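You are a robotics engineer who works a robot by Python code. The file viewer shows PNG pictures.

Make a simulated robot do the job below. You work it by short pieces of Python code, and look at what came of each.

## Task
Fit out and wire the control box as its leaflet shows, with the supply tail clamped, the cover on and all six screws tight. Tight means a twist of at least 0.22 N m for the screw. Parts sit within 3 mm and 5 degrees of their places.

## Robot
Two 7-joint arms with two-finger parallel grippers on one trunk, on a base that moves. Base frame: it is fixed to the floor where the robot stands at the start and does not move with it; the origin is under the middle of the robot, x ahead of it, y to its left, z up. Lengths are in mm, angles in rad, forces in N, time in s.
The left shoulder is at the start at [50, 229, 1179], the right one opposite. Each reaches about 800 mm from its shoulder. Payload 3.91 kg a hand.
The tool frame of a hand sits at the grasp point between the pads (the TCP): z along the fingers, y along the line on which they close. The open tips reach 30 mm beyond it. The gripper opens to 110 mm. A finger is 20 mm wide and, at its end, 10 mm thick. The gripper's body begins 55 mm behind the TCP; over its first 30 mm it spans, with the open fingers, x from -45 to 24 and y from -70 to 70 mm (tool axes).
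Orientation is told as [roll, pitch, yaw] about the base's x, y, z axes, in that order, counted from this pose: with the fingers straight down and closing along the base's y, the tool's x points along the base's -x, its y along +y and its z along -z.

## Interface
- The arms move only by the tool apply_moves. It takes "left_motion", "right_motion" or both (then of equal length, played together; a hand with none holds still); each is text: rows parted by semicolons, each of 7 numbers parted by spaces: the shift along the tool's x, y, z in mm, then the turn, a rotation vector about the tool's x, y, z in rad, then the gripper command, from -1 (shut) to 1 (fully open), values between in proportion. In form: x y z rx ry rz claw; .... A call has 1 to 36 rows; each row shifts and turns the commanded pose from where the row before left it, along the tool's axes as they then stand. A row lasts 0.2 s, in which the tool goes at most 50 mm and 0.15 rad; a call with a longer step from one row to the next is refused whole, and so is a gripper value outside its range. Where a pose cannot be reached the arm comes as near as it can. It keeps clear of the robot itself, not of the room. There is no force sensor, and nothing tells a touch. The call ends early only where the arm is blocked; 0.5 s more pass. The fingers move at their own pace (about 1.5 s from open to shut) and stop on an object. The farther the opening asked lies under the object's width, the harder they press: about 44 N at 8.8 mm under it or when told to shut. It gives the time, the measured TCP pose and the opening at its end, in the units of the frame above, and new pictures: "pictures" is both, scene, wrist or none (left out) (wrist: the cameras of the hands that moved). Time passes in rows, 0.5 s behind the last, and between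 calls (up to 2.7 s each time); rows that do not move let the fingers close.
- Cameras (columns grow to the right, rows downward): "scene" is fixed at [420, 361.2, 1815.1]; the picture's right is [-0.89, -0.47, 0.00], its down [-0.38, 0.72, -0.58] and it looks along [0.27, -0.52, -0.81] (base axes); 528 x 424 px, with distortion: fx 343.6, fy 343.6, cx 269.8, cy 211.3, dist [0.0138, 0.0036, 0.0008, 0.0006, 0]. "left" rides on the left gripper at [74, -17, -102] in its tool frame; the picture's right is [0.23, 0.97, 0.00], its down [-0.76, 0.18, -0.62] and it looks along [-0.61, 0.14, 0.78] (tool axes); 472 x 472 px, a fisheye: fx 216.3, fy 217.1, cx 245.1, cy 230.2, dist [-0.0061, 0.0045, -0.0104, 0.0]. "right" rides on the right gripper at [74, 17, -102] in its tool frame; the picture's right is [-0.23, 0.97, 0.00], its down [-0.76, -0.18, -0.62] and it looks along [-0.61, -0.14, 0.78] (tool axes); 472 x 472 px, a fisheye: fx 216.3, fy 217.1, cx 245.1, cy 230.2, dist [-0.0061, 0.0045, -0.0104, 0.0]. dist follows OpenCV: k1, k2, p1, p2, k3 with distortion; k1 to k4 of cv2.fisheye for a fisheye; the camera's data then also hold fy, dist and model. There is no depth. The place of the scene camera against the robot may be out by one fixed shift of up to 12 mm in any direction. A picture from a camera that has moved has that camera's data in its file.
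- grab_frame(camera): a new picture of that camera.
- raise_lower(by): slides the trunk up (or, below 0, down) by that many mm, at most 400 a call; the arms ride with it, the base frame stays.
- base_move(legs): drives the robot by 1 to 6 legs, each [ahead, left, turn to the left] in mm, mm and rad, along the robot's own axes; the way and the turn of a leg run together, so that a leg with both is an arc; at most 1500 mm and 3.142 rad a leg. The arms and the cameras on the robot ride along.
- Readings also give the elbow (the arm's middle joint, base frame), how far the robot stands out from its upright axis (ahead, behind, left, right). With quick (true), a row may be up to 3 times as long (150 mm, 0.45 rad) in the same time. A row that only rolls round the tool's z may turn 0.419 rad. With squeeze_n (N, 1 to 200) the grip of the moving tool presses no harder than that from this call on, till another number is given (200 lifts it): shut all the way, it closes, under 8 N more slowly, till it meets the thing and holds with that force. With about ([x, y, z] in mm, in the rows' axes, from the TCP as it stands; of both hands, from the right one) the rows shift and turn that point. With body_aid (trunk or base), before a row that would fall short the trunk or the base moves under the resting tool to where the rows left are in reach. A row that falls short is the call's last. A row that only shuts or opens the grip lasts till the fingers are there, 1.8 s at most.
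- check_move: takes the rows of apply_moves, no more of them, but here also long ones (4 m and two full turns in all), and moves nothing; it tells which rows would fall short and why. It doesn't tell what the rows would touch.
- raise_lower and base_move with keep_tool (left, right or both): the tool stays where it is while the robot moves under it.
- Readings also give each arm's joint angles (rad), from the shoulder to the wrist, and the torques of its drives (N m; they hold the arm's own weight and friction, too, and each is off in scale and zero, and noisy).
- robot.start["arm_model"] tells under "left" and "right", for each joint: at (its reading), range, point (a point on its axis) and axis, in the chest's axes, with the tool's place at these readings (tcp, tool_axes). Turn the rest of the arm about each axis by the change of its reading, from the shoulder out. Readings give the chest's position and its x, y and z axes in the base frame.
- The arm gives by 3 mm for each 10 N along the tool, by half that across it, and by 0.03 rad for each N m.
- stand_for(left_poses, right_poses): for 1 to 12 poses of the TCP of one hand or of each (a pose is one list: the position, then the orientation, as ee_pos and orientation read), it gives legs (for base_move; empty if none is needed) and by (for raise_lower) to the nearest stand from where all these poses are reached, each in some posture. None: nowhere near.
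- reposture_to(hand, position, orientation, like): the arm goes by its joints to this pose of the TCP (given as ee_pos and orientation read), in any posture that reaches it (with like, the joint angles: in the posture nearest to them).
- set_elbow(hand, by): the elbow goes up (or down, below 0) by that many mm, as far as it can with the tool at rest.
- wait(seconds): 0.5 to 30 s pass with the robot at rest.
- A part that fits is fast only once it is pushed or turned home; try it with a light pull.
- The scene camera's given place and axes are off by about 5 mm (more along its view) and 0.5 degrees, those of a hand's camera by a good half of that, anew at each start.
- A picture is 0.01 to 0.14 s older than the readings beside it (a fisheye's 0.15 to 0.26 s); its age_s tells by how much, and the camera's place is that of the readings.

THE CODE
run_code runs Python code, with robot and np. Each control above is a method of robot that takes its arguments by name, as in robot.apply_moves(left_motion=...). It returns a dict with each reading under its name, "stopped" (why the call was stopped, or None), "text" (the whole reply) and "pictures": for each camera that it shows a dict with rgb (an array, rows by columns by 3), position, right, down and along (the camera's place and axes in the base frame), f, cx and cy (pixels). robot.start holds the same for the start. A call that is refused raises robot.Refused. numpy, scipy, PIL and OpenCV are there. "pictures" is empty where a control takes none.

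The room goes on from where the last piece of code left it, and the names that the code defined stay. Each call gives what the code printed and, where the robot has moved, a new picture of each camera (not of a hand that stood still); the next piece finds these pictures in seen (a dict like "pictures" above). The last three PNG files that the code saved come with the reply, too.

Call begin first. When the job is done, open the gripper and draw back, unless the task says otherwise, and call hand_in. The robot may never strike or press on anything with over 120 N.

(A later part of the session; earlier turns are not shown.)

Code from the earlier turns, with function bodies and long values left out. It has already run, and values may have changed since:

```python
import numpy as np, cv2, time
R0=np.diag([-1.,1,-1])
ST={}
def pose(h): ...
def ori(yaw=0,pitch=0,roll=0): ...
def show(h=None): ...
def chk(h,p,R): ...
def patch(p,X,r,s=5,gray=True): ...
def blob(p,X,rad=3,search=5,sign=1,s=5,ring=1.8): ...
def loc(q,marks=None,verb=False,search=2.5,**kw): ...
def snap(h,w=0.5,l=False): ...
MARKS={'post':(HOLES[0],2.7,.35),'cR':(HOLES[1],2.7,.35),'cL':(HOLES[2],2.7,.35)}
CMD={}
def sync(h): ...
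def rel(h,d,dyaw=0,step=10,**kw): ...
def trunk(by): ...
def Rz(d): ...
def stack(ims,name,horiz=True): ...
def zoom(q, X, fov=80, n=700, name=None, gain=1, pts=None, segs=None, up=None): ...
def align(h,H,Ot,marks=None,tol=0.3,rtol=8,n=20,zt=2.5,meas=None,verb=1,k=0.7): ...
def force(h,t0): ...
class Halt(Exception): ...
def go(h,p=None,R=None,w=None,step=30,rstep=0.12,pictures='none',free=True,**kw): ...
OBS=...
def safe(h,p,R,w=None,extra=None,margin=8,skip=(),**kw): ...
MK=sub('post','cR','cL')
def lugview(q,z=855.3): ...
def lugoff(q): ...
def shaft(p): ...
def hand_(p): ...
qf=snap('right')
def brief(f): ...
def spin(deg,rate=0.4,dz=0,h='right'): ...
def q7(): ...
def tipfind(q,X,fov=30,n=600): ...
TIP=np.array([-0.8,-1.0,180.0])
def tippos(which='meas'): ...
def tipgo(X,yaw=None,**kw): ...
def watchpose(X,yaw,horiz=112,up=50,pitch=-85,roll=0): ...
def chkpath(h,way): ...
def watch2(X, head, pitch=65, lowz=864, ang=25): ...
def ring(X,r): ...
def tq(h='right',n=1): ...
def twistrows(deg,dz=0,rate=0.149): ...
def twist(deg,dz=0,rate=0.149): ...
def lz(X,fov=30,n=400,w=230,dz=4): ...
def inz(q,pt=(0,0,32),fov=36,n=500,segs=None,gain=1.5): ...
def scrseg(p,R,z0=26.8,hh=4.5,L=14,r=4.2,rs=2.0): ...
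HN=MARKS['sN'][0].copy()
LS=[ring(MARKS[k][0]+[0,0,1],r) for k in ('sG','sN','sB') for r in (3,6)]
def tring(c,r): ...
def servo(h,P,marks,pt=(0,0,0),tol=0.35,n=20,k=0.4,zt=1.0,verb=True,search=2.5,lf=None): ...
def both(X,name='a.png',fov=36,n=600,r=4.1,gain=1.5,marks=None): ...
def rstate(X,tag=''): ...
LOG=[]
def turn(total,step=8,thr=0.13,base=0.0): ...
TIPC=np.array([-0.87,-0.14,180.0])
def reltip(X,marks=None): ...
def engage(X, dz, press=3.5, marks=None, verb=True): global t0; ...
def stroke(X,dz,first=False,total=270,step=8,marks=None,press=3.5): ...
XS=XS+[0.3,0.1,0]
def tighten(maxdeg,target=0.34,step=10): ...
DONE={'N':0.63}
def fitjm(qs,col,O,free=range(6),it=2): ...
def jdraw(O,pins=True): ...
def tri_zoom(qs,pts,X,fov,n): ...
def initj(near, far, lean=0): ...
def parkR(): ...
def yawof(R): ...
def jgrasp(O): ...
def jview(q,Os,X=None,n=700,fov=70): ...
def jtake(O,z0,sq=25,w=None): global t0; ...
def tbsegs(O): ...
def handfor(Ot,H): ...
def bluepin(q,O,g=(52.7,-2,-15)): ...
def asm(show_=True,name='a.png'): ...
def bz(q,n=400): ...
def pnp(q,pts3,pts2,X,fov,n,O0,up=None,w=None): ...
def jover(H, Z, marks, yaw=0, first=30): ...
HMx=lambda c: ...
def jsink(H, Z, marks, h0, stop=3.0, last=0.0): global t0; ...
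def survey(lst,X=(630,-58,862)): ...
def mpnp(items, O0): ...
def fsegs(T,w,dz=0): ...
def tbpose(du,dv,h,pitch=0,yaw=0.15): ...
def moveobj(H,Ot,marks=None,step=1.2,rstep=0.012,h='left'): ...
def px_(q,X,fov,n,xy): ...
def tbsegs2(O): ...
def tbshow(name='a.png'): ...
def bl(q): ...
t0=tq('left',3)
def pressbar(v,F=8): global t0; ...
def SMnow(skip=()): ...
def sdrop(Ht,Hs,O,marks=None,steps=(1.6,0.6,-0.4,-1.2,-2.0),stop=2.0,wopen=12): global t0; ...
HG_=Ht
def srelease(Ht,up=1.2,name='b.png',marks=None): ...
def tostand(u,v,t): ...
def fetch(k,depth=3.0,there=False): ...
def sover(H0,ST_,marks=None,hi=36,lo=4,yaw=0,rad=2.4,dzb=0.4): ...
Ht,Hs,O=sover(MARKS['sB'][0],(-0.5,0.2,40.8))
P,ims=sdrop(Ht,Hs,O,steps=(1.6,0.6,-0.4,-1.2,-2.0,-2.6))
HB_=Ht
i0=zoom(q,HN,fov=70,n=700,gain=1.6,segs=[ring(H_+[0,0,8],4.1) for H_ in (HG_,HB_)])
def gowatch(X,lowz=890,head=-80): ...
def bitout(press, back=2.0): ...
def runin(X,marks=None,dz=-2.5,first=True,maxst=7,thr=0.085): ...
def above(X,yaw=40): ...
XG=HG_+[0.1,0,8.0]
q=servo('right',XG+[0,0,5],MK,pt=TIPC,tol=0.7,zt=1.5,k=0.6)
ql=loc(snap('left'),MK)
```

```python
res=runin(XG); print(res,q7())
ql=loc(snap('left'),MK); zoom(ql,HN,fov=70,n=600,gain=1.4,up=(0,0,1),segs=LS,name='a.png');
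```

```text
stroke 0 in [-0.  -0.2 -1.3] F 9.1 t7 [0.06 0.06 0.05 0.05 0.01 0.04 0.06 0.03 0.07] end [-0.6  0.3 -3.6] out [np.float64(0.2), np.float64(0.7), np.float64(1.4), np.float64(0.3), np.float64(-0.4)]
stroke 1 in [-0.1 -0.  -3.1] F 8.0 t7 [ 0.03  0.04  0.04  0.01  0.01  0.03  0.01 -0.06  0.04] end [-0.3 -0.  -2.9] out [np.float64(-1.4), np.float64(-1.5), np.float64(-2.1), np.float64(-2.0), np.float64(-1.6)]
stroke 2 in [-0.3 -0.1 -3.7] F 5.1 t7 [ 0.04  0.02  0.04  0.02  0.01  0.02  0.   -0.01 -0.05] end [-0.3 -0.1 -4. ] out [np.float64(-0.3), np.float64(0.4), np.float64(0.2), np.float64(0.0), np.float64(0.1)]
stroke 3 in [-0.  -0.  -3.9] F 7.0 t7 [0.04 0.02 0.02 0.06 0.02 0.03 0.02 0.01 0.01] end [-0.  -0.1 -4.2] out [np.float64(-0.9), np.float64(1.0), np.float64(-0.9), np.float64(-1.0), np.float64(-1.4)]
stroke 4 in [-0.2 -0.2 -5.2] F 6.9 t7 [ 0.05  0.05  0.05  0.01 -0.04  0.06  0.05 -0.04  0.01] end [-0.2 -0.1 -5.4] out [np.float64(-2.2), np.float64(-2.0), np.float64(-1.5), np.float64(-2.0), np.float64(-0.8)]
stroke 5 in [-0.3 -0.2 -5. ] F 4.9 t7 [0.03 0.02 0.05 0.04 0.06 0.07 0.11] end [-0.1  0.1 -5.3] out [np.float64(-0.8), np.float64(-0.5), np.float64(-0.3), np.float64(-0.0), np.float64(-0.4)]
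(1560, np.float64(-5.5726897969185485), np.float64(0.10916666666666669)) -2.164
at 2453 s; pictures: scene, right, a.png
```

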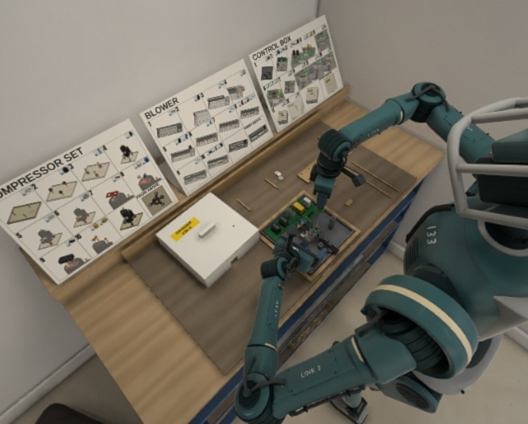

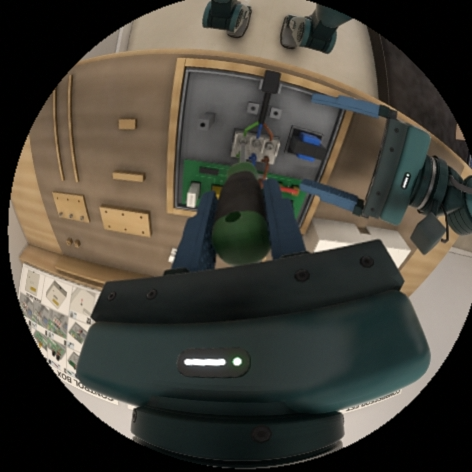

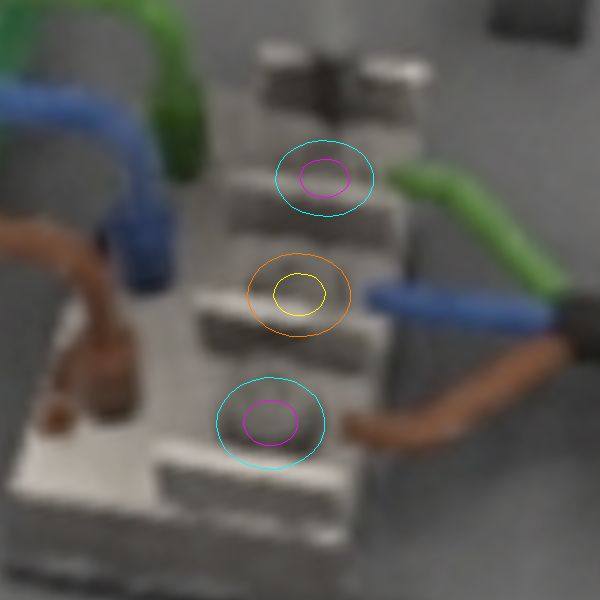

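```python
def finish(X,dz,marks=None,target=0.274,press=5.5,slope=0.00115,maxdeg=260):
    global t0
    marks=MK if marks is None else marks
    r,f=engage(X,dz,press,marks); b=t0[6]
    done=0; A=[]; fit=0; why='range'
    while done<maxdeg and q7()<2.8:
        st=10 if fit<0.2 else (6 if fit<0.25 else 4)
        twist(st,rate=0.09); done+=st
        t1=ST['right_joint torques'][6]-b
        if t1>0.40: A.append((done,t1,fit)); why='hard stop'; break
        t7=tq(n=4)[6]-b
        A.append((done,t7,0)); a=np.array(A[-8:]); fit=float(np.median(a[:,1]+slope*(done-a[:,0]))); A[-1]=(done,t7,fit)
        if t7>0.345: why='hard stop'; break
        if len(A)>=4 and fit>=target: why='target'; break
        if len(A)>=3 and max(x[1] for x in A)>0.15 and t7<0.06 and A[-2][1]<0.06: why='slipped'; break
    print(np.array(A).T.round(3)); r2=reltip(X,marks); print(why,'end',r2.round(1),'F',force('right',t0).round(1),'q7',q7())
    return why,A[-1][2],A[-1][1]
out=finish(XG,res[1]-0.1); print(out)
lg=bitout(5.5,back=3); print(np.round(lg,1)); trunk(6)
ql=loc(snap('left'),MK); zoom(ql,HN,fov=70,n=600,gain=1.4,up=(0,0,1),segs=LS,name='a.png');
```

```text
servo [1.56, 0.56] [-0.05 -0.56 -1.32]
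engaged [-0.  -0.2 -6.1] F [-1.3 -2.1  9.9]
[[ 10.     20.     30.     40.     50.     60.     70.     80.     90.     96.    102.    108.    114.    120.    126.    132.    138.    144.    148.
  152.    156.    160.   ]
 [  0.115   0.123   0.13    0.138   0.158   0.162   0.165   0.192   0.207   0.242   0.212   0.215   0.205   0.222   0.198   0.238   0.267   0.265   0.232
    0.282   0.29    0.292]
 [  0.115   0.124   0.134   0.144   0.157   0.166   0.176   0.19    0.201   0.208   0.215   0.222   0.225   0.231   0.238   0.24    0.247   0.254   0.255
    0.26    0.272   0.288]]
target end [ 0.4 -0.6 -4.8] F [-3.5  0.9  8.4] q7 0.585
('target', 0.28755, np.float64(0.2925))
[-0.9 -1.2 -2.5 -2.3 -2. ]
at 2512 s; pictures: scene, right, left, a.png
```

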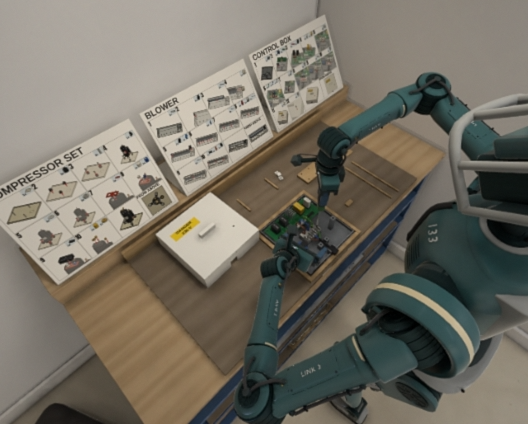

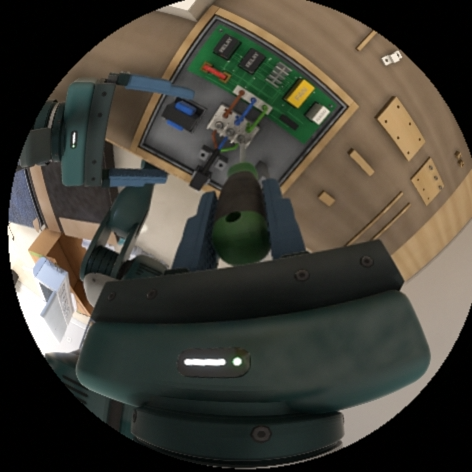

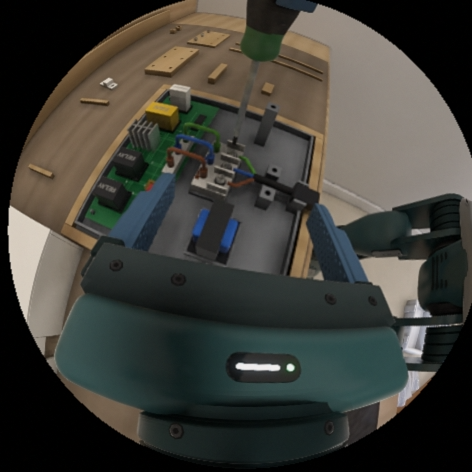

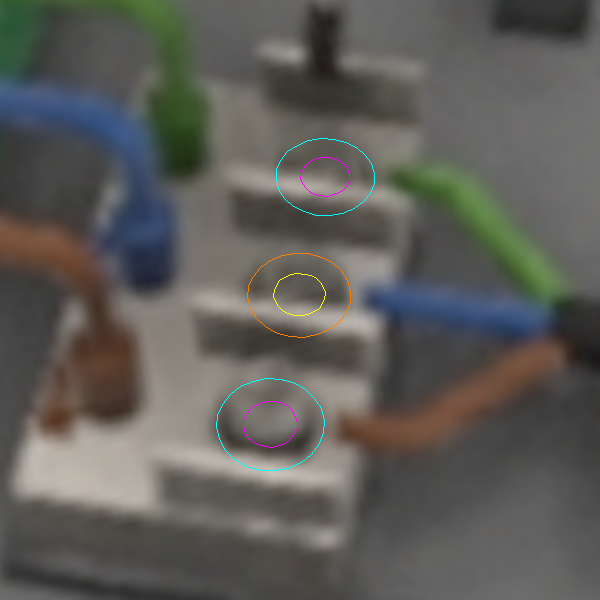

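```python
DONE['G']=0.29
trunk(8)
def rewind():
    twist(-np.degrees(q7()+2.42))
rewind()
XB=HB_+[0.1,0,8.0]
tipgo(XB+[0,0,12],None,step=8); show('right')
res=runin(XB); print(res,q7())
```

```text
right [ 622.5  -42.2 1055.4] rpy [ 0.1 -0.1 37.7] w 31.8 q [ 1.65  0.22 -1.59  1.65 -1.5   1.56 -2.38] el [ 557. -338. 1247.]
Traceback (most recent call last):
  File "code231", line 8, in <module>
    res=runin(XB); print(res,q7())
  File "code228", line 12, in runin
    r,f=engage(X,dz,3.8,marks,verb=False); LOG.clear(); done=0; hit=False
        ~~~~~~^^^^^^^^^^^^^^^^^^^^^^^^^^^
  File "code170", line 8, in engage
    q=servo('right',X+[0,0,dz+5.5],marks,pt=TIPC,tol=0.7,zt=1.5,k=0.6,verb=verb)
  File "code162", line 7, in servo
    if np.abs(e).max()>6: raise Halt('servo error large '+str(e))
                          ^^^^^^^^^^^^^^^^^^^^^^^^^^^^^^^^^^^^^^^
Halt: servo error large [-0.189  1.359 -9.671]
at 2519 s; pictures: scene, right, left
```

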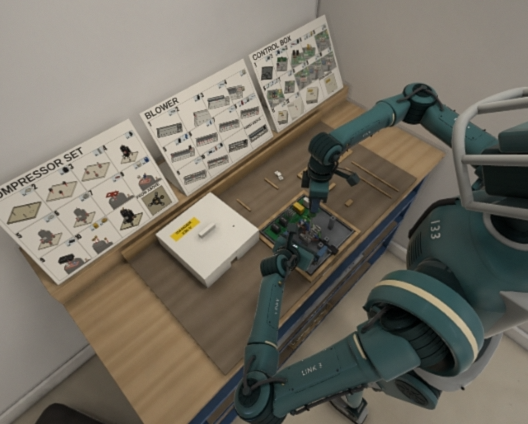

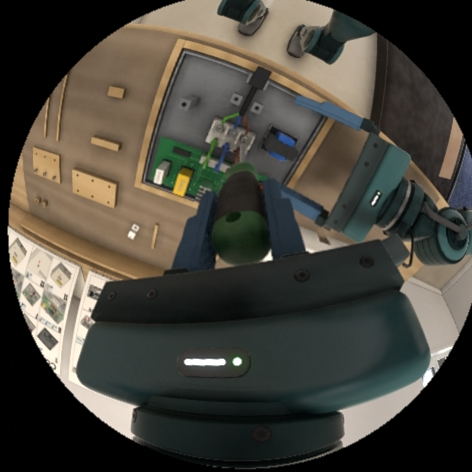

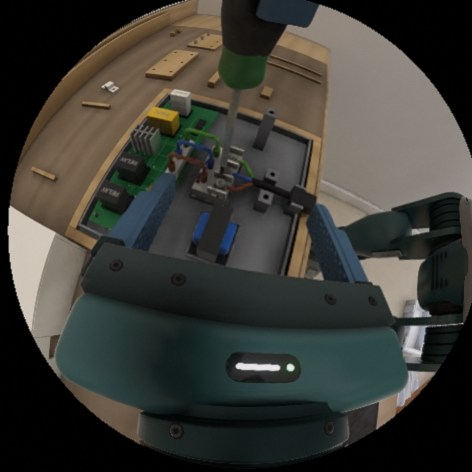

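```python
trunk(-7)
q=servo('right',XB+[0,0,5],MK,pt=TIPC,tol=0.5,zt=1.5,k=0.6)
tp=q['T'][0]+q['T'][1]@TIPC
ql=loc(snap('left'),MK)
stack([zoom(ql,XB+[0,0,8],fov=36,n=600,gain=1.4,up=(0,0,1),segs=[ring(XB,4.1),[tp,tp+[0,0,15.5]]]),inz(q,pt=(0,0,30),fov=70,n=600),inz(qf,pt=(0,0,30),fov=70,n=600)],'a.png')
print(ST['right_gripper_width'])
```

```text
servo [1.62, 0.98, 1.0, 0.53, 0.5, 0.5, 0.63, 0.91, 0.72, 0.81, 0.95, 0.31] [0.12 0.28 0.09]
31.8
at 2531 s; pictures: scene, right, left, a.png
```

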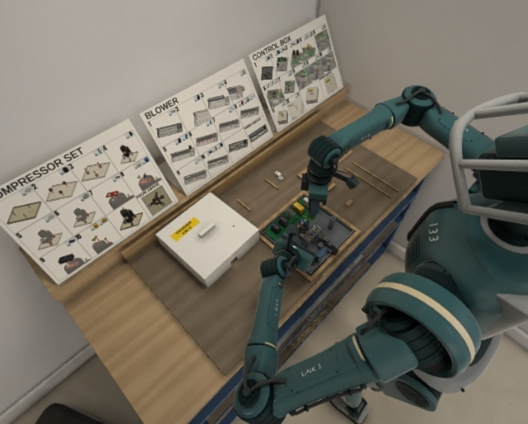

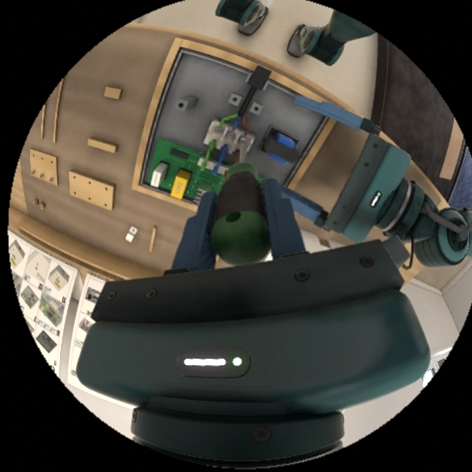

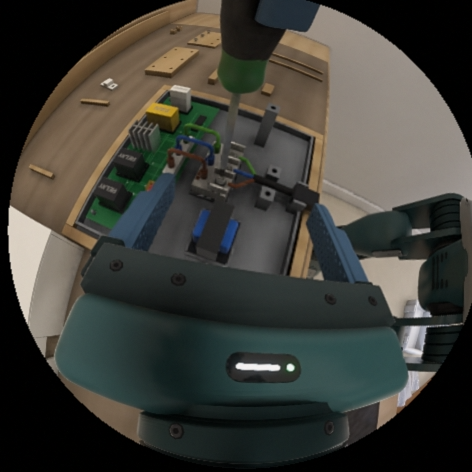

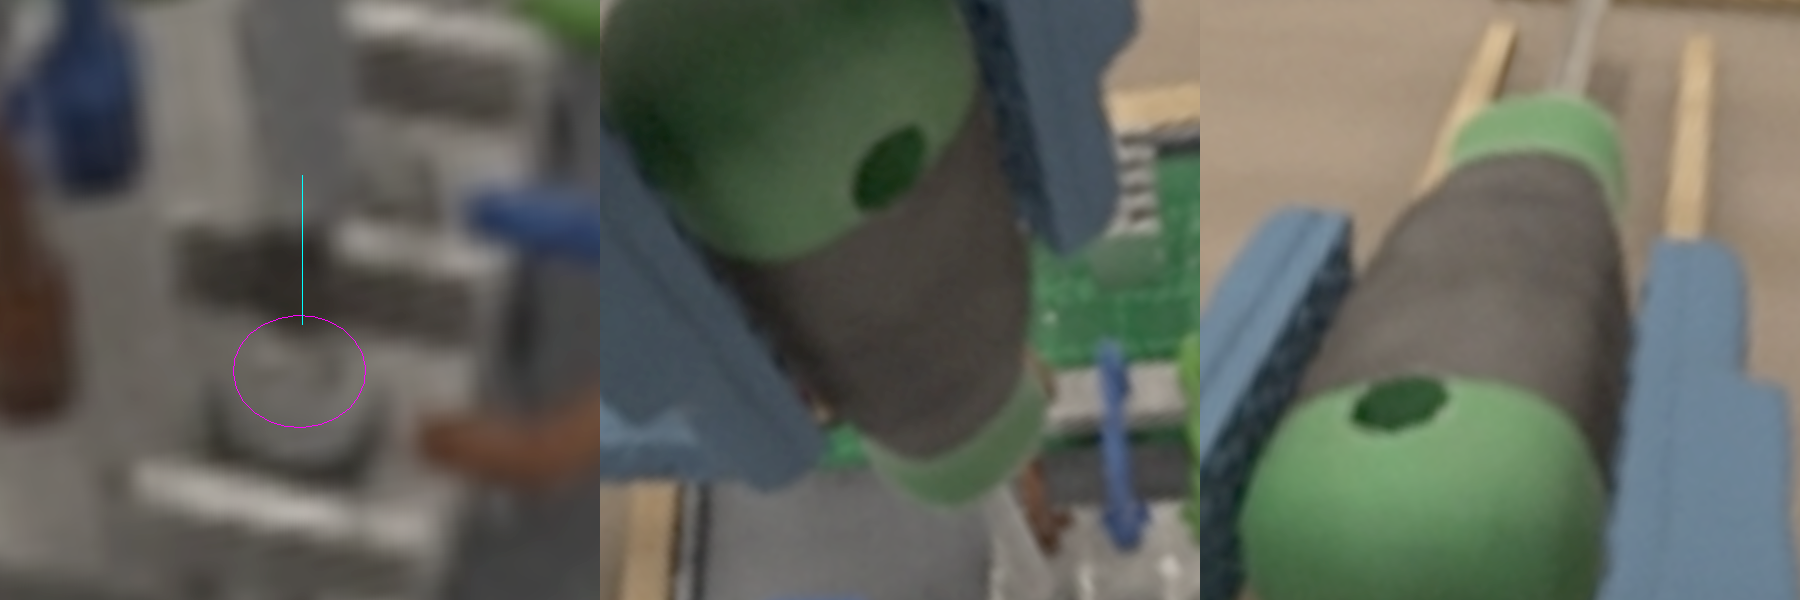

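```python
res=runin(XB); print(res,q7())
if res[2]>0:
    out=finish(XB,res[1]-0.1); print(out)
    lg=bitout(5.5,back=3); print(np.round(lg,1)); trunk(6)
ql=loc(snap('left'),MK); zoom(ql,HN,fov=70,n=600,gain=1.4,up=(0,0,1),segs=LS,name='a.png'); print(ST['right_gripper_width'])
```

```text
stroke 0 in [ 0.3 -0.  -2. ] F 8.3 t7 [-0.05  0.05  0.05  0.07  0.04  0.04  0.04  0.05  0.03] end [ 0.2 -0.3 -3. ] out [np.float64(-1.8), np.float64(-0.8), np.float64(-1.9), np.float64(-1.2), np.float64(-1.0)]
stroke 1 in [ 0.1 -0.2 -3.3] F 7.5 t7 [ 0.03  0.05  0.03  0.04  0.01  0.04  0.06 -0.02 -0.03] end [ 0.2 -0.2 -3.9] out [np.float64(0.9), np.float64(-0.3), np.float64(-0.0), np.float64(-0.4), np.float64(-0.1)]
stroke 2 in [-0.  -0.3 -3.4] F 7.6 t7 [ 0.03  0.02  0.03  0.03 -0.03  0.02  0.03  0.01  0.04] end [ 0.4 -0.2 -4.4] out [np.float64(0.6), np.float64(0.5), np.float64(-0.3), np.float64(-0.3), np.float64(-0.4)]
stroke 3 in [ 0.4 -0.2 -4.4] F 7.4 t7 [0.03 0.05 0.06 0.01 0.05 0.01 0.04 0.04 0.06] end [ 0.3 -0.1 -4.8] out [np.float64(-0.7), np.float64(1.0), np.float64(-0.9), np.float64(-1.0), np.float64(-0.3)]
stroke 4 in [ 0.3 -0.1 -4.8] F 6.7 t7 [ 0.03  0.04  0.03  0.05  0.03  0.03  0.03 -0.01  0.06] end [ 0.3 -0.1 -5.6] out [np.float64(-1.2), np.float64(-1.7), np.float64(-1.2), np.float64(-1.9), np.float64(-1.7)]
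stroke 5 in [ 0.2 -0.1 -6. ] F 6.5 t7 [0.03 0.03 0.05 0.07 0.06 0.07 0.11] end [ 0.4 -0.1 -5.8] out [np.float64(-1.5), np.float64(-1.7), np.float64(-1.7), np.float64(-1.6), np.float64(-1.5)]
(1560, np.float64(-5.978679603432512), np.float64(0.10916666666666666)) -2.101
servo [1.78, 0.07] [-0.04 -0.05 -0.82]
engaged [ 0.1 -0.1 -5.2] F [-1.3 -1.1 10.5]
[[ 10.     20.     30.     40.     50.     60.     70.     80.     86.     92.     98.    104.    110.    116.    122.    128.    134.    140.    146.
  150.    154.    158.    162.   ]
 [  0.11    0.148   0.145   0.158   0.168   0.165   0.183   0.207   0.202   0.208   0.205   0.208   0.212   0.22    0.225   0.232   0.248   0.268   0.258
    0.27    0.285   0.272   0.265]
 [  0.11    0.134   0.145   0.157   0.168   0.179   0.19    0.202   0.209   0.213   0.216   0.221   0.225   0.23    0.23    0.234   0.241   0.248   0.255
    0.261   0.269   0.274   0.278]]
target end [ 1.   0.4 -5. ] F [0.  0.9 8.3] q7 0.698
('target', 0.2784, np.float64(0.265))
[-0.1  1.1 -0.9 -0.5 -0.5]
31.5
at 2752 s; pictures: scene, right, a.png
```

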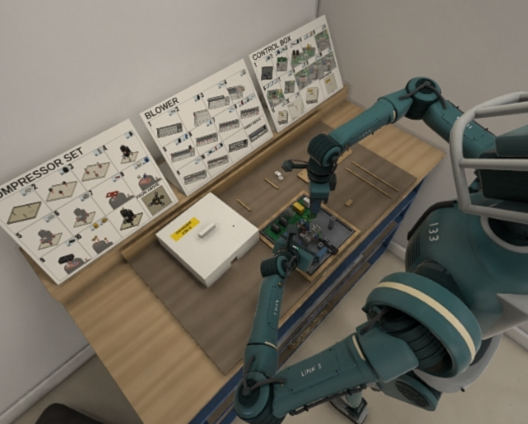

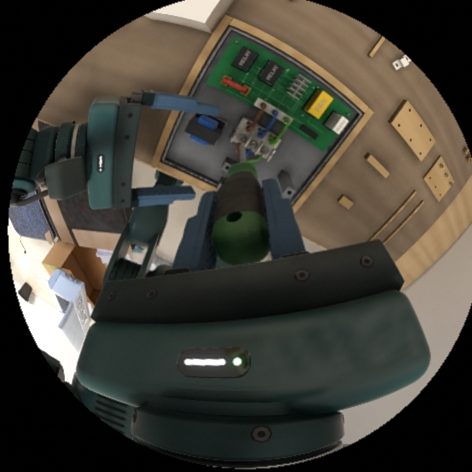

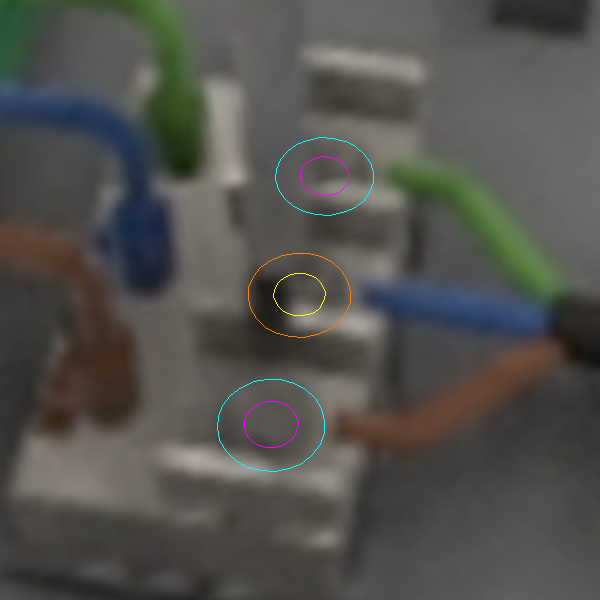

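```python
DONE['B']=0.275
trunk(10)
R_=[]
for sgn in (1,-1,1,-1):
    L=[]
    for i in range(8):
        twist(sgn*6,rate=0.09); L.append(tq(n=3)[6])
    R_.append(L); print(sgn,np.round(L,2),round(np.mean(L),3),round(np.median(L),3))
print(t0[6])
```

```text
1 [ 0.01 -0.02  0.01  0.01  0.01 -0.01  0.01  0.  ] 0.002 0.007
-1 [ 0.    0.02  0.   -0.   -0.01 -0.01  0.02 -0.  ] 0.002 -0.002
1 [ 0.    0.    0.   -0.01  0.01  0.01  0.    0.  ] 0.004 0.003
-1 [ 0.01  0.    0.   -0.01  0.02 -0.01  0.02  0.01] 0.005 0.003
0.0
at 2809 s; pictures: scene, right, left
```

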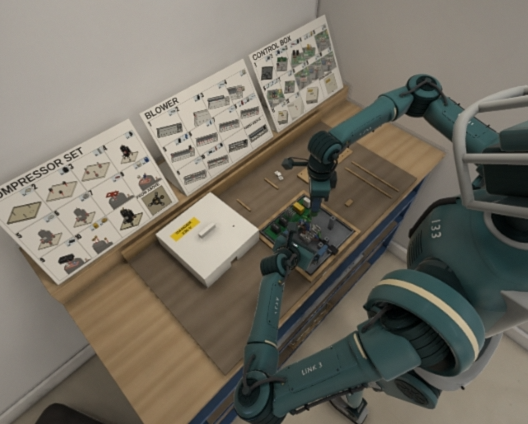

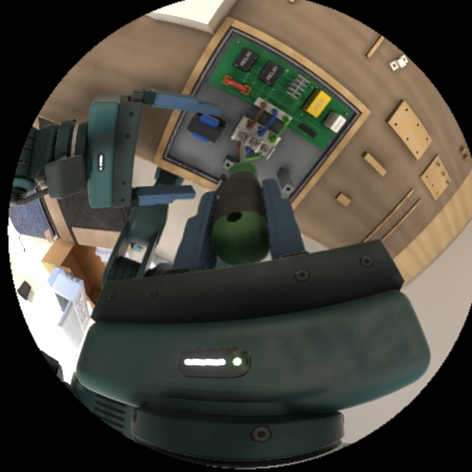

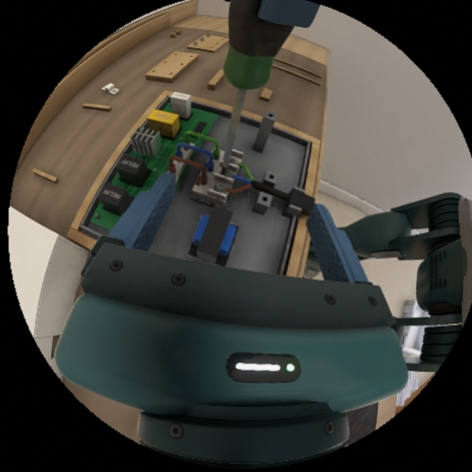

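```python
def refpatch(X,marks=None):
    return patch(loc(snap('left'),MK if marks is None else marks),np.array(X,float),14,5)
def shiftof(ref,X,marks=None):
    a=patch(loc(snap('left'),MK if marks is None else marks),np.array(X,float),14,5)
    m=cv2.matchTemplate(np.float32(a),np.float32(ref[25:-25,25:-25]),cv2.TM_CCOEFF_NORMED); i,j=np.unravel_index(m.argmax(),m.shape)
    return np.array([25-i,25-j])/5.0,round(float(m.max()),2)
def tostop(X,dz,marks=None,press=6.0,lim=0.345,maxdeg=130,seek=False,watch=None):
    global t0
    marks=MK if marks is None else marks
    ref=refpatch(watch,marks) if watch is not None else None
    r,f=engage(X,dz,press,marks); b=t0[6]; done=0; A=[]; why='range'
    while done<maxdeg and q7()<2.85:
        last=A[-1][1] if A else 0
        st=0.8 if (last>0.1 or not seek) else 1.2
        twist(st); done+=st; t7=ST['right_joint torques'][6]-b
        if t7>lim-0.02: t7=tq(n=3)[6]-b
        A.append((round(done,1),round(t7,2)))
        if t7>lim: why='stop'; break
        if len(A)>6 and max(a[1] for a in A)>0.2 and all(a[1]<0.08 for a in A[-4:]): why='slipped'; break
    A=np.array(A); print(why,'deg',A[-1,0],'t7',A[:,1][-45:],'depth',reltip(X,marks).round(1))
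    for i in range(8):
        twist(-0.8); t=tq(n=2)[6]-b
        if t<0.06: break
    twist(-1.0); print('eased to',round(tq(n=2)[6]-b,2))
    trunk(press-0.5); tb=tq(n=2)
    for d in (1.0,1.0,1.0,1.2,2.3):
        trunk(d); f=force('right',tb)[2]; s=shiftof(ref,watch,marks) if ref is not None else None; print('  out',round(f,1),s)
        if f<-6.5 or (s is not None and np.abs(s[0]).max()>0.7 and s[1]>0.6): trunk(-d); raise Halt('bit sticks')
    return why,A[-1,1]
WT=(640,-31,854)
trunk(-16+0.0)
print(tostop(XB,-5.7,watch=WT))
```

```text
servo [2.41, 0.19] [ 0.05  0.18 -0.85]
engaged [ 0.5  0.1 -5.6] F [-0.8 -1.3 13. ]
stop deg 13.6 t7 [0.12 0.18 0.32 0.31 0.29 0.29 0.32 0.31 0.33 0.26 0.24 0.32 0.32 0.33 0.33 0.33 0.37] depth [ 0.7  0.3 -5.8]
eased to -0.06
  out -2.0 (array([0.2, 0. ]), 0.98)
  out -3.6 (array([0., 0.]), 0.96)
  out -3.4 (array([0.4, 0.2]), 0.94)
  out -4.2 (array([0.2, 0. ]), 0.95)
  out -4.3 (array([0., 0.]), 0.97)
('stop', np.float64(0.37))
at 2842 s; pictures: scene, right, left
```

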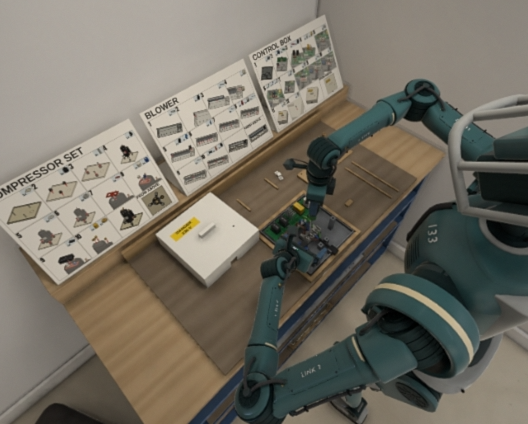

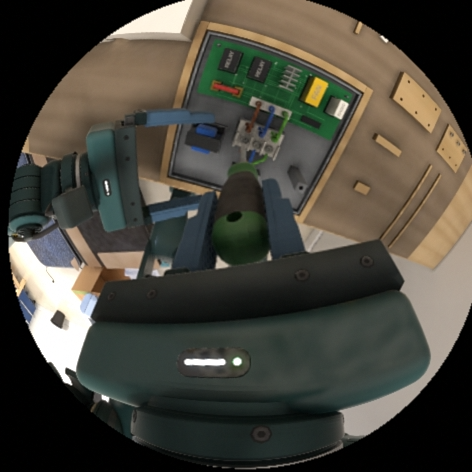

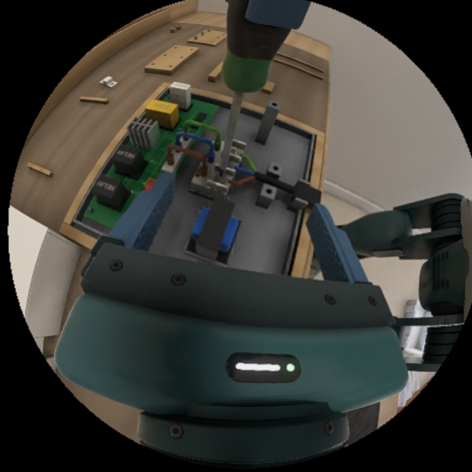

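```python
DONE['B']=0.37
for nm,X in (('G',XG),('N',XS+[0,0.15,0])):
    trunk(8); 
    if q7()>0.3: twist(-90)
    tipgo(X+[0,0,8],None,step=8); trunk(-7)
    why,t=tostop(X,-5.7,seek=True,watch=WT); print(nm,why,t)
    if why!='stop': break
    DONE[nm]=t
print(DONE)
```

```text
NOTE right off by [ 0.3 -6.3  1.2 -1.7  4.4  8.6]
servo [5.89, 0.82, 0.93, 0.41] [ 0.05 -0.41  0.08]
engaged [-0.3 -0.2 -4.8] F [-2.8 -3.1 14.3]
stop deg 88.4 t7 [ 0.04  0.02 -0.04  0.03  0.02 -0.02  0.    0.    0.02  0.01  0.01  0.    0.02  0.   -0.01 -0.08  0.08  0.07  0.06  0.04  0.08  0.09  0.06  0.08  0.    0.15
  0.26  0.31  0.32  0.26  0.32  0.29  0.32  0.26  0.31  0.31  0.32  0.31  0.32  0.31  0.32  0.31  0.32  0.31  0.4 ] depth [ 0.3 -0.2 -4.9]
eased to -0.04
  out -0.8 (array([0., 0.]), 0.98)
  out -2.2 (array([0., 0.]), 0.98)
  out -1.8 (array([0.2, 0.2]), 0.98)
  out -1.7 (array([0.2, 0.2]), 0.99)
  out -1.3 (array([-0.2,  0. ]), 0.99)
G stop 0.4
servo [3.41, 0.87, 0.8, 0.65] [-0.65 -0.05 -0.78]
engaged [-0.4  0.2 -5.5] F [-1.5 -1.4 12.6]
stop deg 14.0 t7 [0.08 0.1  0.09 0.08 0.07 0.09 0.08 0.09 0.14 0.11 0.29 0.31 0.36] depth [-0.2  0.4 -5.3]
eased to -0.08
  out -2.4 (array([ 0.2, -0.2]), 0.99)
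  out -4.6 (array([ 0.2, -0.2]), 0.99)
  out -3.7 (array([ 0.2, -0.2]), 0.98)
  out -4.4 (array([ 0.2, -0.2]), 0.98)
  out -4.2 (array([0., 0.]), 0.99)
N stop 0.36
{'N': np.float64(0.36), 'G': np.float64(0.4), 'B': 0.37}
at 2942 s; pictures: scene, right
```

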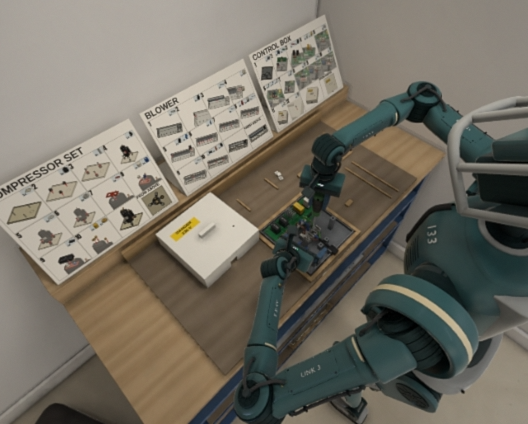

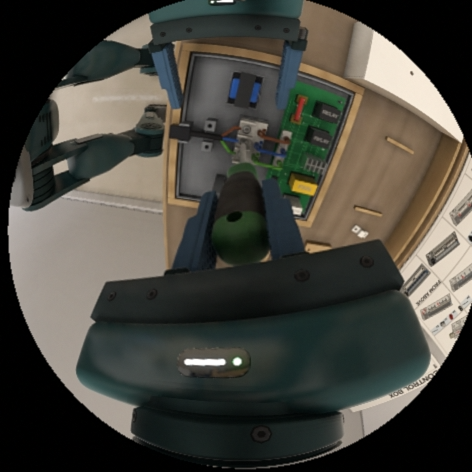

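```python
import inspect
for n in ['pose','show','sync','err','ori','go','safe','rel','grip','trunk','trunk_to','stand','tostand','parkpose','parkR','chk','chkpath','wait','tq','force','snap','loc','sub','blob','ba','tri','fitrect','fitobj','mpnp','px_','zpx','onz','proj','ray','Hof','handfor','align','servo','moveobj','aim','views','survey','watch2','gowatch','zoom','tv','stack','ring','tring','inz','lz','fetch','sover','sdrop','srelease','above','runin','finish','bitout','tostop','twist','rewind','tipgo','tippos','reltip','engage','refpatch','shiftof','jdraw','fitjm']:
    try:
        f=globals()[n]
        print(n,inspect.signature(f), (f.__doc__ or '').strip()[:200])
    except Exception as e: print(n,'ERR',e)
print(show())
print(OBS)
print({k:(np.round(v[0],2),v[1:]) for k,v in MARKS.items()})
```

```text
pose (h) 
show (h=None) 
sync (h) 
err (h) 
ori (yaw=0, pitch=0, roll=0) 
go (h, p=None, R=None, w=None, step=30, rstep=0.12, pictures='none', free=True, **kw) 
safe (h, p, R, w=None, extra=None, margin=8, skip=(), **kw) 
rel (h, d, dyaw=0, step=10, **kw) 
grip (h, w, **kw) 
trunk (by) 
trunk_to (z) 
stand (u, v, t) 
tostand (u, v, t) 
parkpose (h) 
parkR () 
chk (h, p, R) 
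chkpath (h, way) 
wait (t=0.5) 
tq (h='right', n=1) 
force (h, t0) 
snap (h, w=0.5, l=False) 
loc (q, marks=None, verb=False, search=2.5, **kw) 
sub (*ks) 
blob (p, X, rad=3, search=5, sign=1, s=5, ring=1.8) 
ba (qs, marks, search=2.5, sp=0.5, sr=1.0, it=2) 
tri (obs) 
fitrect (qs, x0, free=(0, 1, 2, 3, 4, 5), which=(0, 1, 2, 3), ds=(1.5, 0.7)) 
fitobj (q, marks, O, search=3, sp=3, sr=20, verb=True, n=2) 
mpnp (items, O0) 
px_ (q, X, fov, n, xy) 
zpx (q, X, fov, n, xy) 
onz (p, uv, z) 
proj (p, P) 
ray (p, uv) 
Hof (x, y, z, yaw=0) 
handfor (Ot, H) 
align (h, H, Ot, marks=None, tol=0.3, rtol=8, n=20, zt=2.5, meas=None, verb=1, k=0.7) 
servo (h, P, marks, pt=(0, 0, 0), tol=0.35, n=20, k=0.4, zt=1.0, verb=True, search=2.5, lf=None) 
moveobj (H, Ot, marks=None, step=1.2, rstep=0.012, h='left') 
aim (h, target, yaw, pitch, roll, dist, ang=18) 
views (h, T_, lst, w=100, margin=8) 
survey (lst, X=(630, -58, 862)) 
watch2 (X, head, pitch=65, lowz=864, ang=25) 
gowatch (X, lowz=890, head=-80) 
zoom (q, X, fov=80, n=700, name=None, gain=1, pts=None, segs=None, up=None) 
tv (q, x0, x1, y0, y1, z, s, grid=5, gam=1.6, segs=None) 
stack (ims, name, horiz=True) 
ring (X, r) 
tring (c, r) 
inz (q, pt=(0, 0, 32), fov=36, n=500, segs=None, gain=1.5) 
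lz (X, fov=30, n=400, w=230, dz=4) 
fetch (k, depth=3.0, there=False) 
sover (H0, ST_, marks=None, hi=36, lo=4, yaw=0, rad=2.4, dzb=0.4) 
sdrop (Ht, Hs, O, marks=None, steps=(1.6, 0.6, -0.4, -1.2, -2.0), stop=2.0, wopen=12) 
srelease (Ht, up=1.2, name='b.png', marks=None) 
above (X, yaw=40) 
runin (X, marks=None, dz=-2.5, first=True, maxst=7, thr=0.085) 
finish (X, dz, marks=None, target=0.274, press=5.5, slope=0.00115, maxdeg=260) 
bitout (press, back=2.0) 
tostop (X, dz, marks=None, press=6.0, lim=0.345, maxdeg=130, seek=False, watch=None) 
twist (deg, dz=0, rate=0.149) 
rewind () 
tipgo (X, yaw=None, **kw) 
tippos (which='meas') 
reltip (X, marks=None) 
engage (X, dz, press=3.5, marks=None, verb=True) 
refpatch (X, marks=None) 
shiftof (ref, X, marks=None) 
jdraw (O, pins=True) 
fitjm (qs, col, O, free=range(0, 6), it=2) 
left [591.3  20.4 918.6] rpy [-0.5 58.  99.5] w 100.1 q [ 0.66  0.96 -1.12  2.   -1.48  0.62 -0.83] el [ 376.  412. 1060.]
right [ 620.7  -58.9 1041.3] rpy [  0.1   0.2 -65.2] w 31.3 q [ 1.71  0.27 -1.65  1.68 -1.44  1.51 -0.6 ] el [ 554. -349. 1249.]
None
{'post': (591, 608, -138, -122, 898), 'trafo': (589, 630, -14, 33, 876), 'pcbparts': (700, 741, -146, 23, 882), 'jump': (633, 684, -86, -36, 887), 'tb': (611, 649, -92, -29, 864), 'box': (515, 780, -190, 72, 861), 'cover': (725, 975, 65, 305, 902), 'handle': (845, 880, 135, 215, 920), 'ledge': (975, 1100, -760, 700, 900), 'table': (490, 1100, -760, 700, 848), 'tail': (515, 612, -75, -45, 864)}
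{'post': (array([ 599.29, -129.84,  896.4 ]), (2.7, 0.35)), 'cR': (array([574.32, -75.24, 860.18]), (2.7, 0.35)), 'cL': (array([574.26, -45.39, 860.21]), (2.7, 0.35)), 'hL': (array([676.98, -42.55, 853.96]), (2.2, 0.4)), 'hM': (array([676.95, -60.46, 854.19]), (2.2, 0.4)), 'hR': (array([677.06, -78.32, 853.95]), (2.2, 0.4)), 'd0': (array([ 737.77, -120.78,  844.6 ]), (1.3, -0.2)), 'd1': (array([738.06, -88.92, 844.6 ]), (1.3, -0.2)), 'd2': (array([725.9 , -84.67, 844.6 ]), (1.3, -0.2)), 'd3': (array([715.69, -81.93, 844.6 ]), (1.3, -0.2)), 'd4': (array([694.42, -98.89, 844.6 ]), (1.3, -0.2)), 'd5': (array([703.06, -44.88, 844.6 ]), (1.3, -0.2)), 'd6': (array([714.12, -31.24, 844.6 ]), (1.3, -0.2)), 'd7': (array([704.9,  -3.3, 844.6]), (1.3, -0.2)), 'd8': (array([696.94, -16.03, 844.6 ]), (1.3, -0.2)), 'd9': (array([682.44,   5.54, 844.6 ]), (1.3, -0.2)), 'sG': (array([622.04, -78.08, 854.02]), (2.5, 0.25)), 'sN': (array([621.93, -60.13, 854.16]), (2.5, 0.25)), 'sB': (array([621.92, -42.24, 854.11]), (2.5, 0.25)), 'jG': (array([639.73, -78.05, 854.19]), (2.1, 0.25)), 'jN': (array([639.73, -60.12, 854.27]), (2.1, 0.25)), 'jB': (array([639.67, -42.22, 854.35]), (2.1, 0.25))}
at 2942 s; pictures: none, as the robot has not moved
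```

```python
print(tippos())
sync('right')
rel('right',(0,0,10),step=3); rel('right',(0,0,70),step=12)
print(tippos())
print(parkR()); print(chk('right',*parkR()))
```

```text
[620.008 -59.323 861.297]
[619.731 -60.138 942.697]
(array([ 552.177, -230.171, 1136.2  ]), array([[-0.174,  0.985,  0.   ],
       [ 0.985,  0.174,  0.   ],
       [ 0.   ,  0.   , -1.   ]]))
every row is in reach
at 2944 s; pictures: scene, right
```

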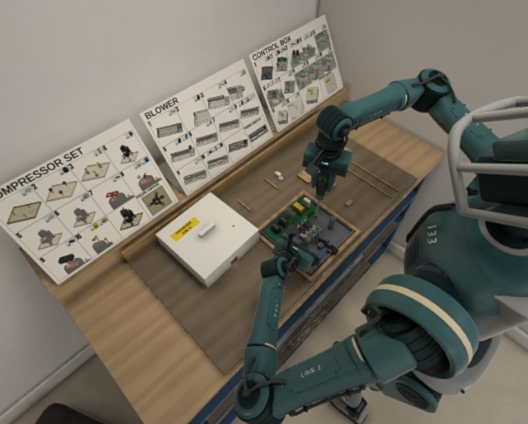

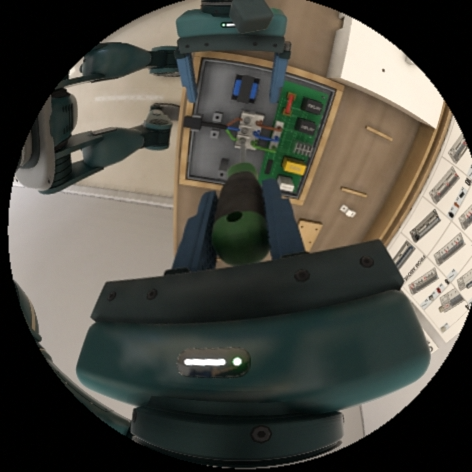

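```python
go('right',*parkR())
show()
q=snap('left')
print(loc(q,MK,verb=True))
zoom(q,(620,-60,856),fov=150,n=800,name='a.png',gain=1.3)
```

```text
left [591.4  20.6 918.5] rpy [-0.4 58.  99.5] w 100.1 q [ 0.66  0.96 -1.12  2.   -1.48  0.62 -0.83] el [ 378.  411. 1056.]
right [ 555.4 -230.  1137.3] rpy [ -0.2  -0.1 -79.7] w 31.3 q [ 1.9   0.86 -1.51  2.12 -1.22  1.72 -0.45] el [ 458. -511. 1276.]
loc ['post', 'cR', 'cL'] [-1.45 -0.88 -0.    0.15  0.66  0.56] res 0.24
{'position': array([ 598.468,   68.141, 1037.503]), 'right': array([-0.939, -0.288,  0.187]), 'down': array([-0.334,  0.889, -0.314]), 'along': array([-0.076, -0.357, -0.931]), 'f': 216.3, 'cx': 245.1, 'cy': 230.2, 'fy': 217.1, 'dist': array([-0.006,  0.004, -0.01 ,  0.   ]), 'model': 'fisheye', 'age_s': 0.233, 'rgb': array([[[0, 1, 1],
        [0, 1, 0],
        [0, 0, 0],
        ...,
        [0, 0, 0],
        [0, 0, 1],
        [1, 2, 2]],

       [[0, 0, 1],
        [0, 0, 0],
        [0, 0, 1],
        ...,
        [0, 0, 0],
        [1, 2, 2],
        [0, 0, 1]],

       [[1, 1, 2],
        [1, 2, 3],
        [0, 0, 1],
        ...,
        [0, 0, 0],
        [0, 0, 0],
        [0, 1, 1]],

       ...,

       [[1, 2, 3],
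        [0, 0, 1],
        [0, 0, 0],
        ...,
        [0, 0, 0],
        [0, 1, 1],
        [0, 1, 0]],

       [[0, 0, 0],
        [1, 1, 1],
        [1, 1, 1],
        ...,
        [0, 0, 0],
        [0, 1, 1],
        [0, 1, 1]],

       [[0, 0, 0],
        [0, 0, 0],
        [1, 1, 1],
        ...,
        [0, 1, 0],
        [1, 2, 1],
        [0, 1, 0]]], shape=(472, 472, 3), dtype=uint8), 'cam': 'left', 'tool': (array([591.317,  20.484, 918.6  ]), array([[ 0.087, -0.985,  0.147],
       [-0.524, -0.171, -0.834],
       [ 0.847, -0.004, -0.531]])), 'w': 100.1, 'fk': (array([590.506,  20.649, 920.124]), array([[ 0.087, -0.985,  0.147],
       [-0.523, -0.171, -0.835],
       [ 0.848, -0.004, -0.53 ]])), 'T': (array([590.29 ,  19.161, 918.616]), array([[ 0.088, -0.985,  0.146],
       [-0.524, -0.171, -0.834],
       [ 0.847, -0.003, -0.532]])), 'loc': (array([-1.449, -0.88 , -0.001,  0.145,  0.658,  0.563]), array([-0.245,  0.113,  0.064, -0.1  ,  0.195, -0.007]))}
at 2947 s; pictures: scene, right, a.png
```

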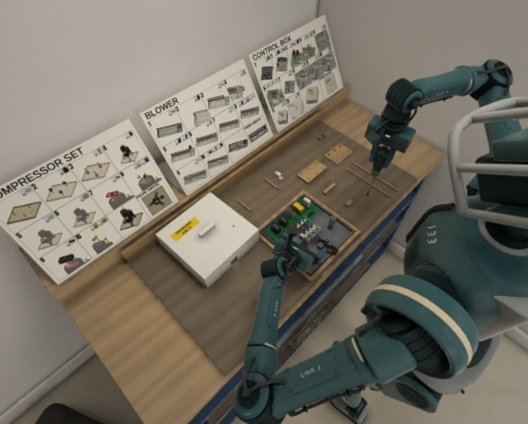

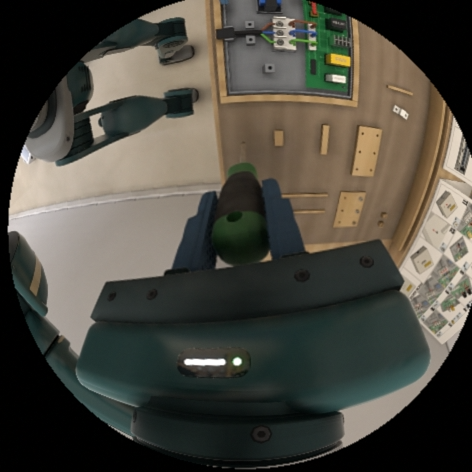

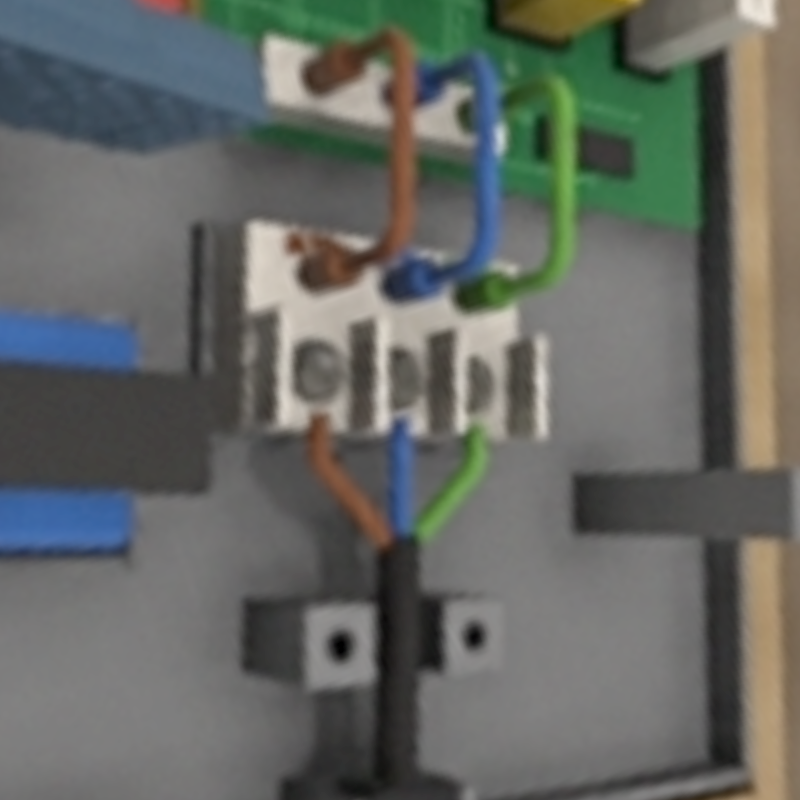

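```python
sync('left')
p,R=pose('left')
safe('left',p+[0,30,50],ori(100,30))
safe('left',(610,-20,1000),ori(30),w=100)
tostand(205,-110,-0.5)
show()
for yaw,pitch in [(-17,20),(-17,0),(73,0),(-60,0),(-107,0)]:
    print(yaw,pitch,chk('left',(888,-183,900),ori(yaw,pitch)))
```

```text
base [ 203.482 -109.668   -0.5  ] [427.0, 295.0, 557.0, 511.0]
left [ 657.4  -74.3 1070.2] rpy [  0.    0.2 -28.8] w 100.1 q [ 1.46  1.06 -1.23  2.11 -1.49  1.81 -2.1 ] el [ 631.  217. 1190.]
right [ 432.6 -430.3 1130.1] rpy [  -0.2    0.  -108.6] w 31.3 q [ 1.9   0.86 -1.52  2.12 -1.22  1.71 -0.45] el [ 215. -627. 1273.]
-17 20 left hand would fall short: row 4 (row 4: joint 7 at its end (1 is at the shoulder); short by 46.0 mm and 0.07 rad; no clear posture reaches the last pose from here; it does with the base 100.0 mm ahead and 0.0 to the left; it does with the tool turned by [-0.297, -0.436, 0.0] rad about the base axes; with body_aid the robot looks for a place from which the rows are in reach)
-17 0 every row is in reach
73 0 every row is in reach
-60 0 left hand would fall short: row 4 (row 4: joint 7 at its end (1 is at the shoulder); short by 75.0 mm and 0.14 rad; another posture of the arm reaches the last pose; with body_aid the robot looks for a place from which the rows are in reach)
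-107 0 left hand would fall short: row 2, 3, 4 (row 2: joint 7 at its end (1 is at the shoulder); short by 12.0 mm and 0.052 rad; another posture of the arm reaches the last pose; with body_aid the robot looks for a place from which the rows are in reach)
at 2956 s; pictures: scene, right, left
```

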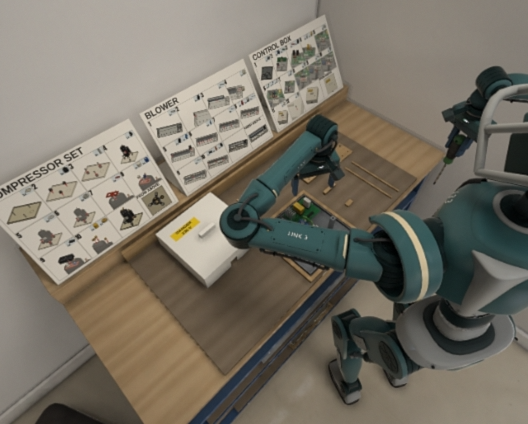

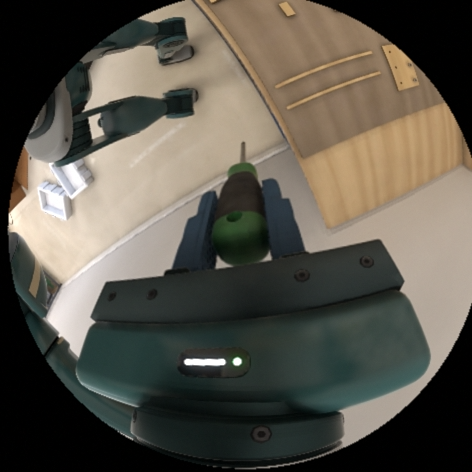

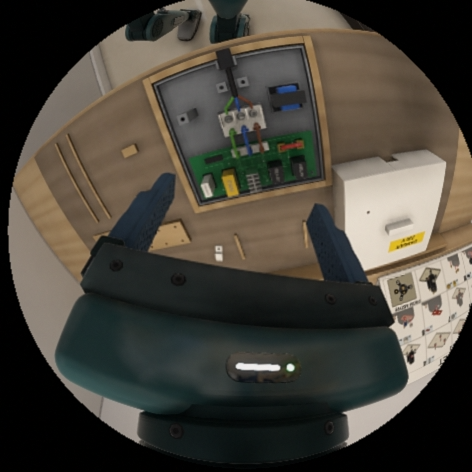

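```python
CLP=np.array([888,-183,836.])
safe('left',(870,-178,980),ori(-17),w=70)
safe('left',(888,-183,900),ori(-17),w=70)
show('left')
qa=snap('left')
i1=zoom(qa,CLP,fov=90,n=600,gain=1.0,name='a.png')
safe('left',(888,-183,905),ori(73),w=70)
qb=snap('left')
i2=zoom(qb,CLP,fov=90,n=600,gain=1.0,name='b.png')
show('left')
```

```text
left [ 887.9 -180.6  899.3] rpy [  0.2   0.2 -16.9] w 70.1 q [ 1.33  0.34 -1.37  0.57 -1.79  1.44 -2.71] el [ 653.    1. 1133.]
left [ 889.6 -180.9  904.6] rpy [-0.2  0.1 72.8] w 70.1 q [ 1.32  0.34 -1.34  0.59 -1.82  1.46 -1.14] el [ 654.    2. 1130.]
at 2963 s; pictures: scene, left, a.png, b.png
```

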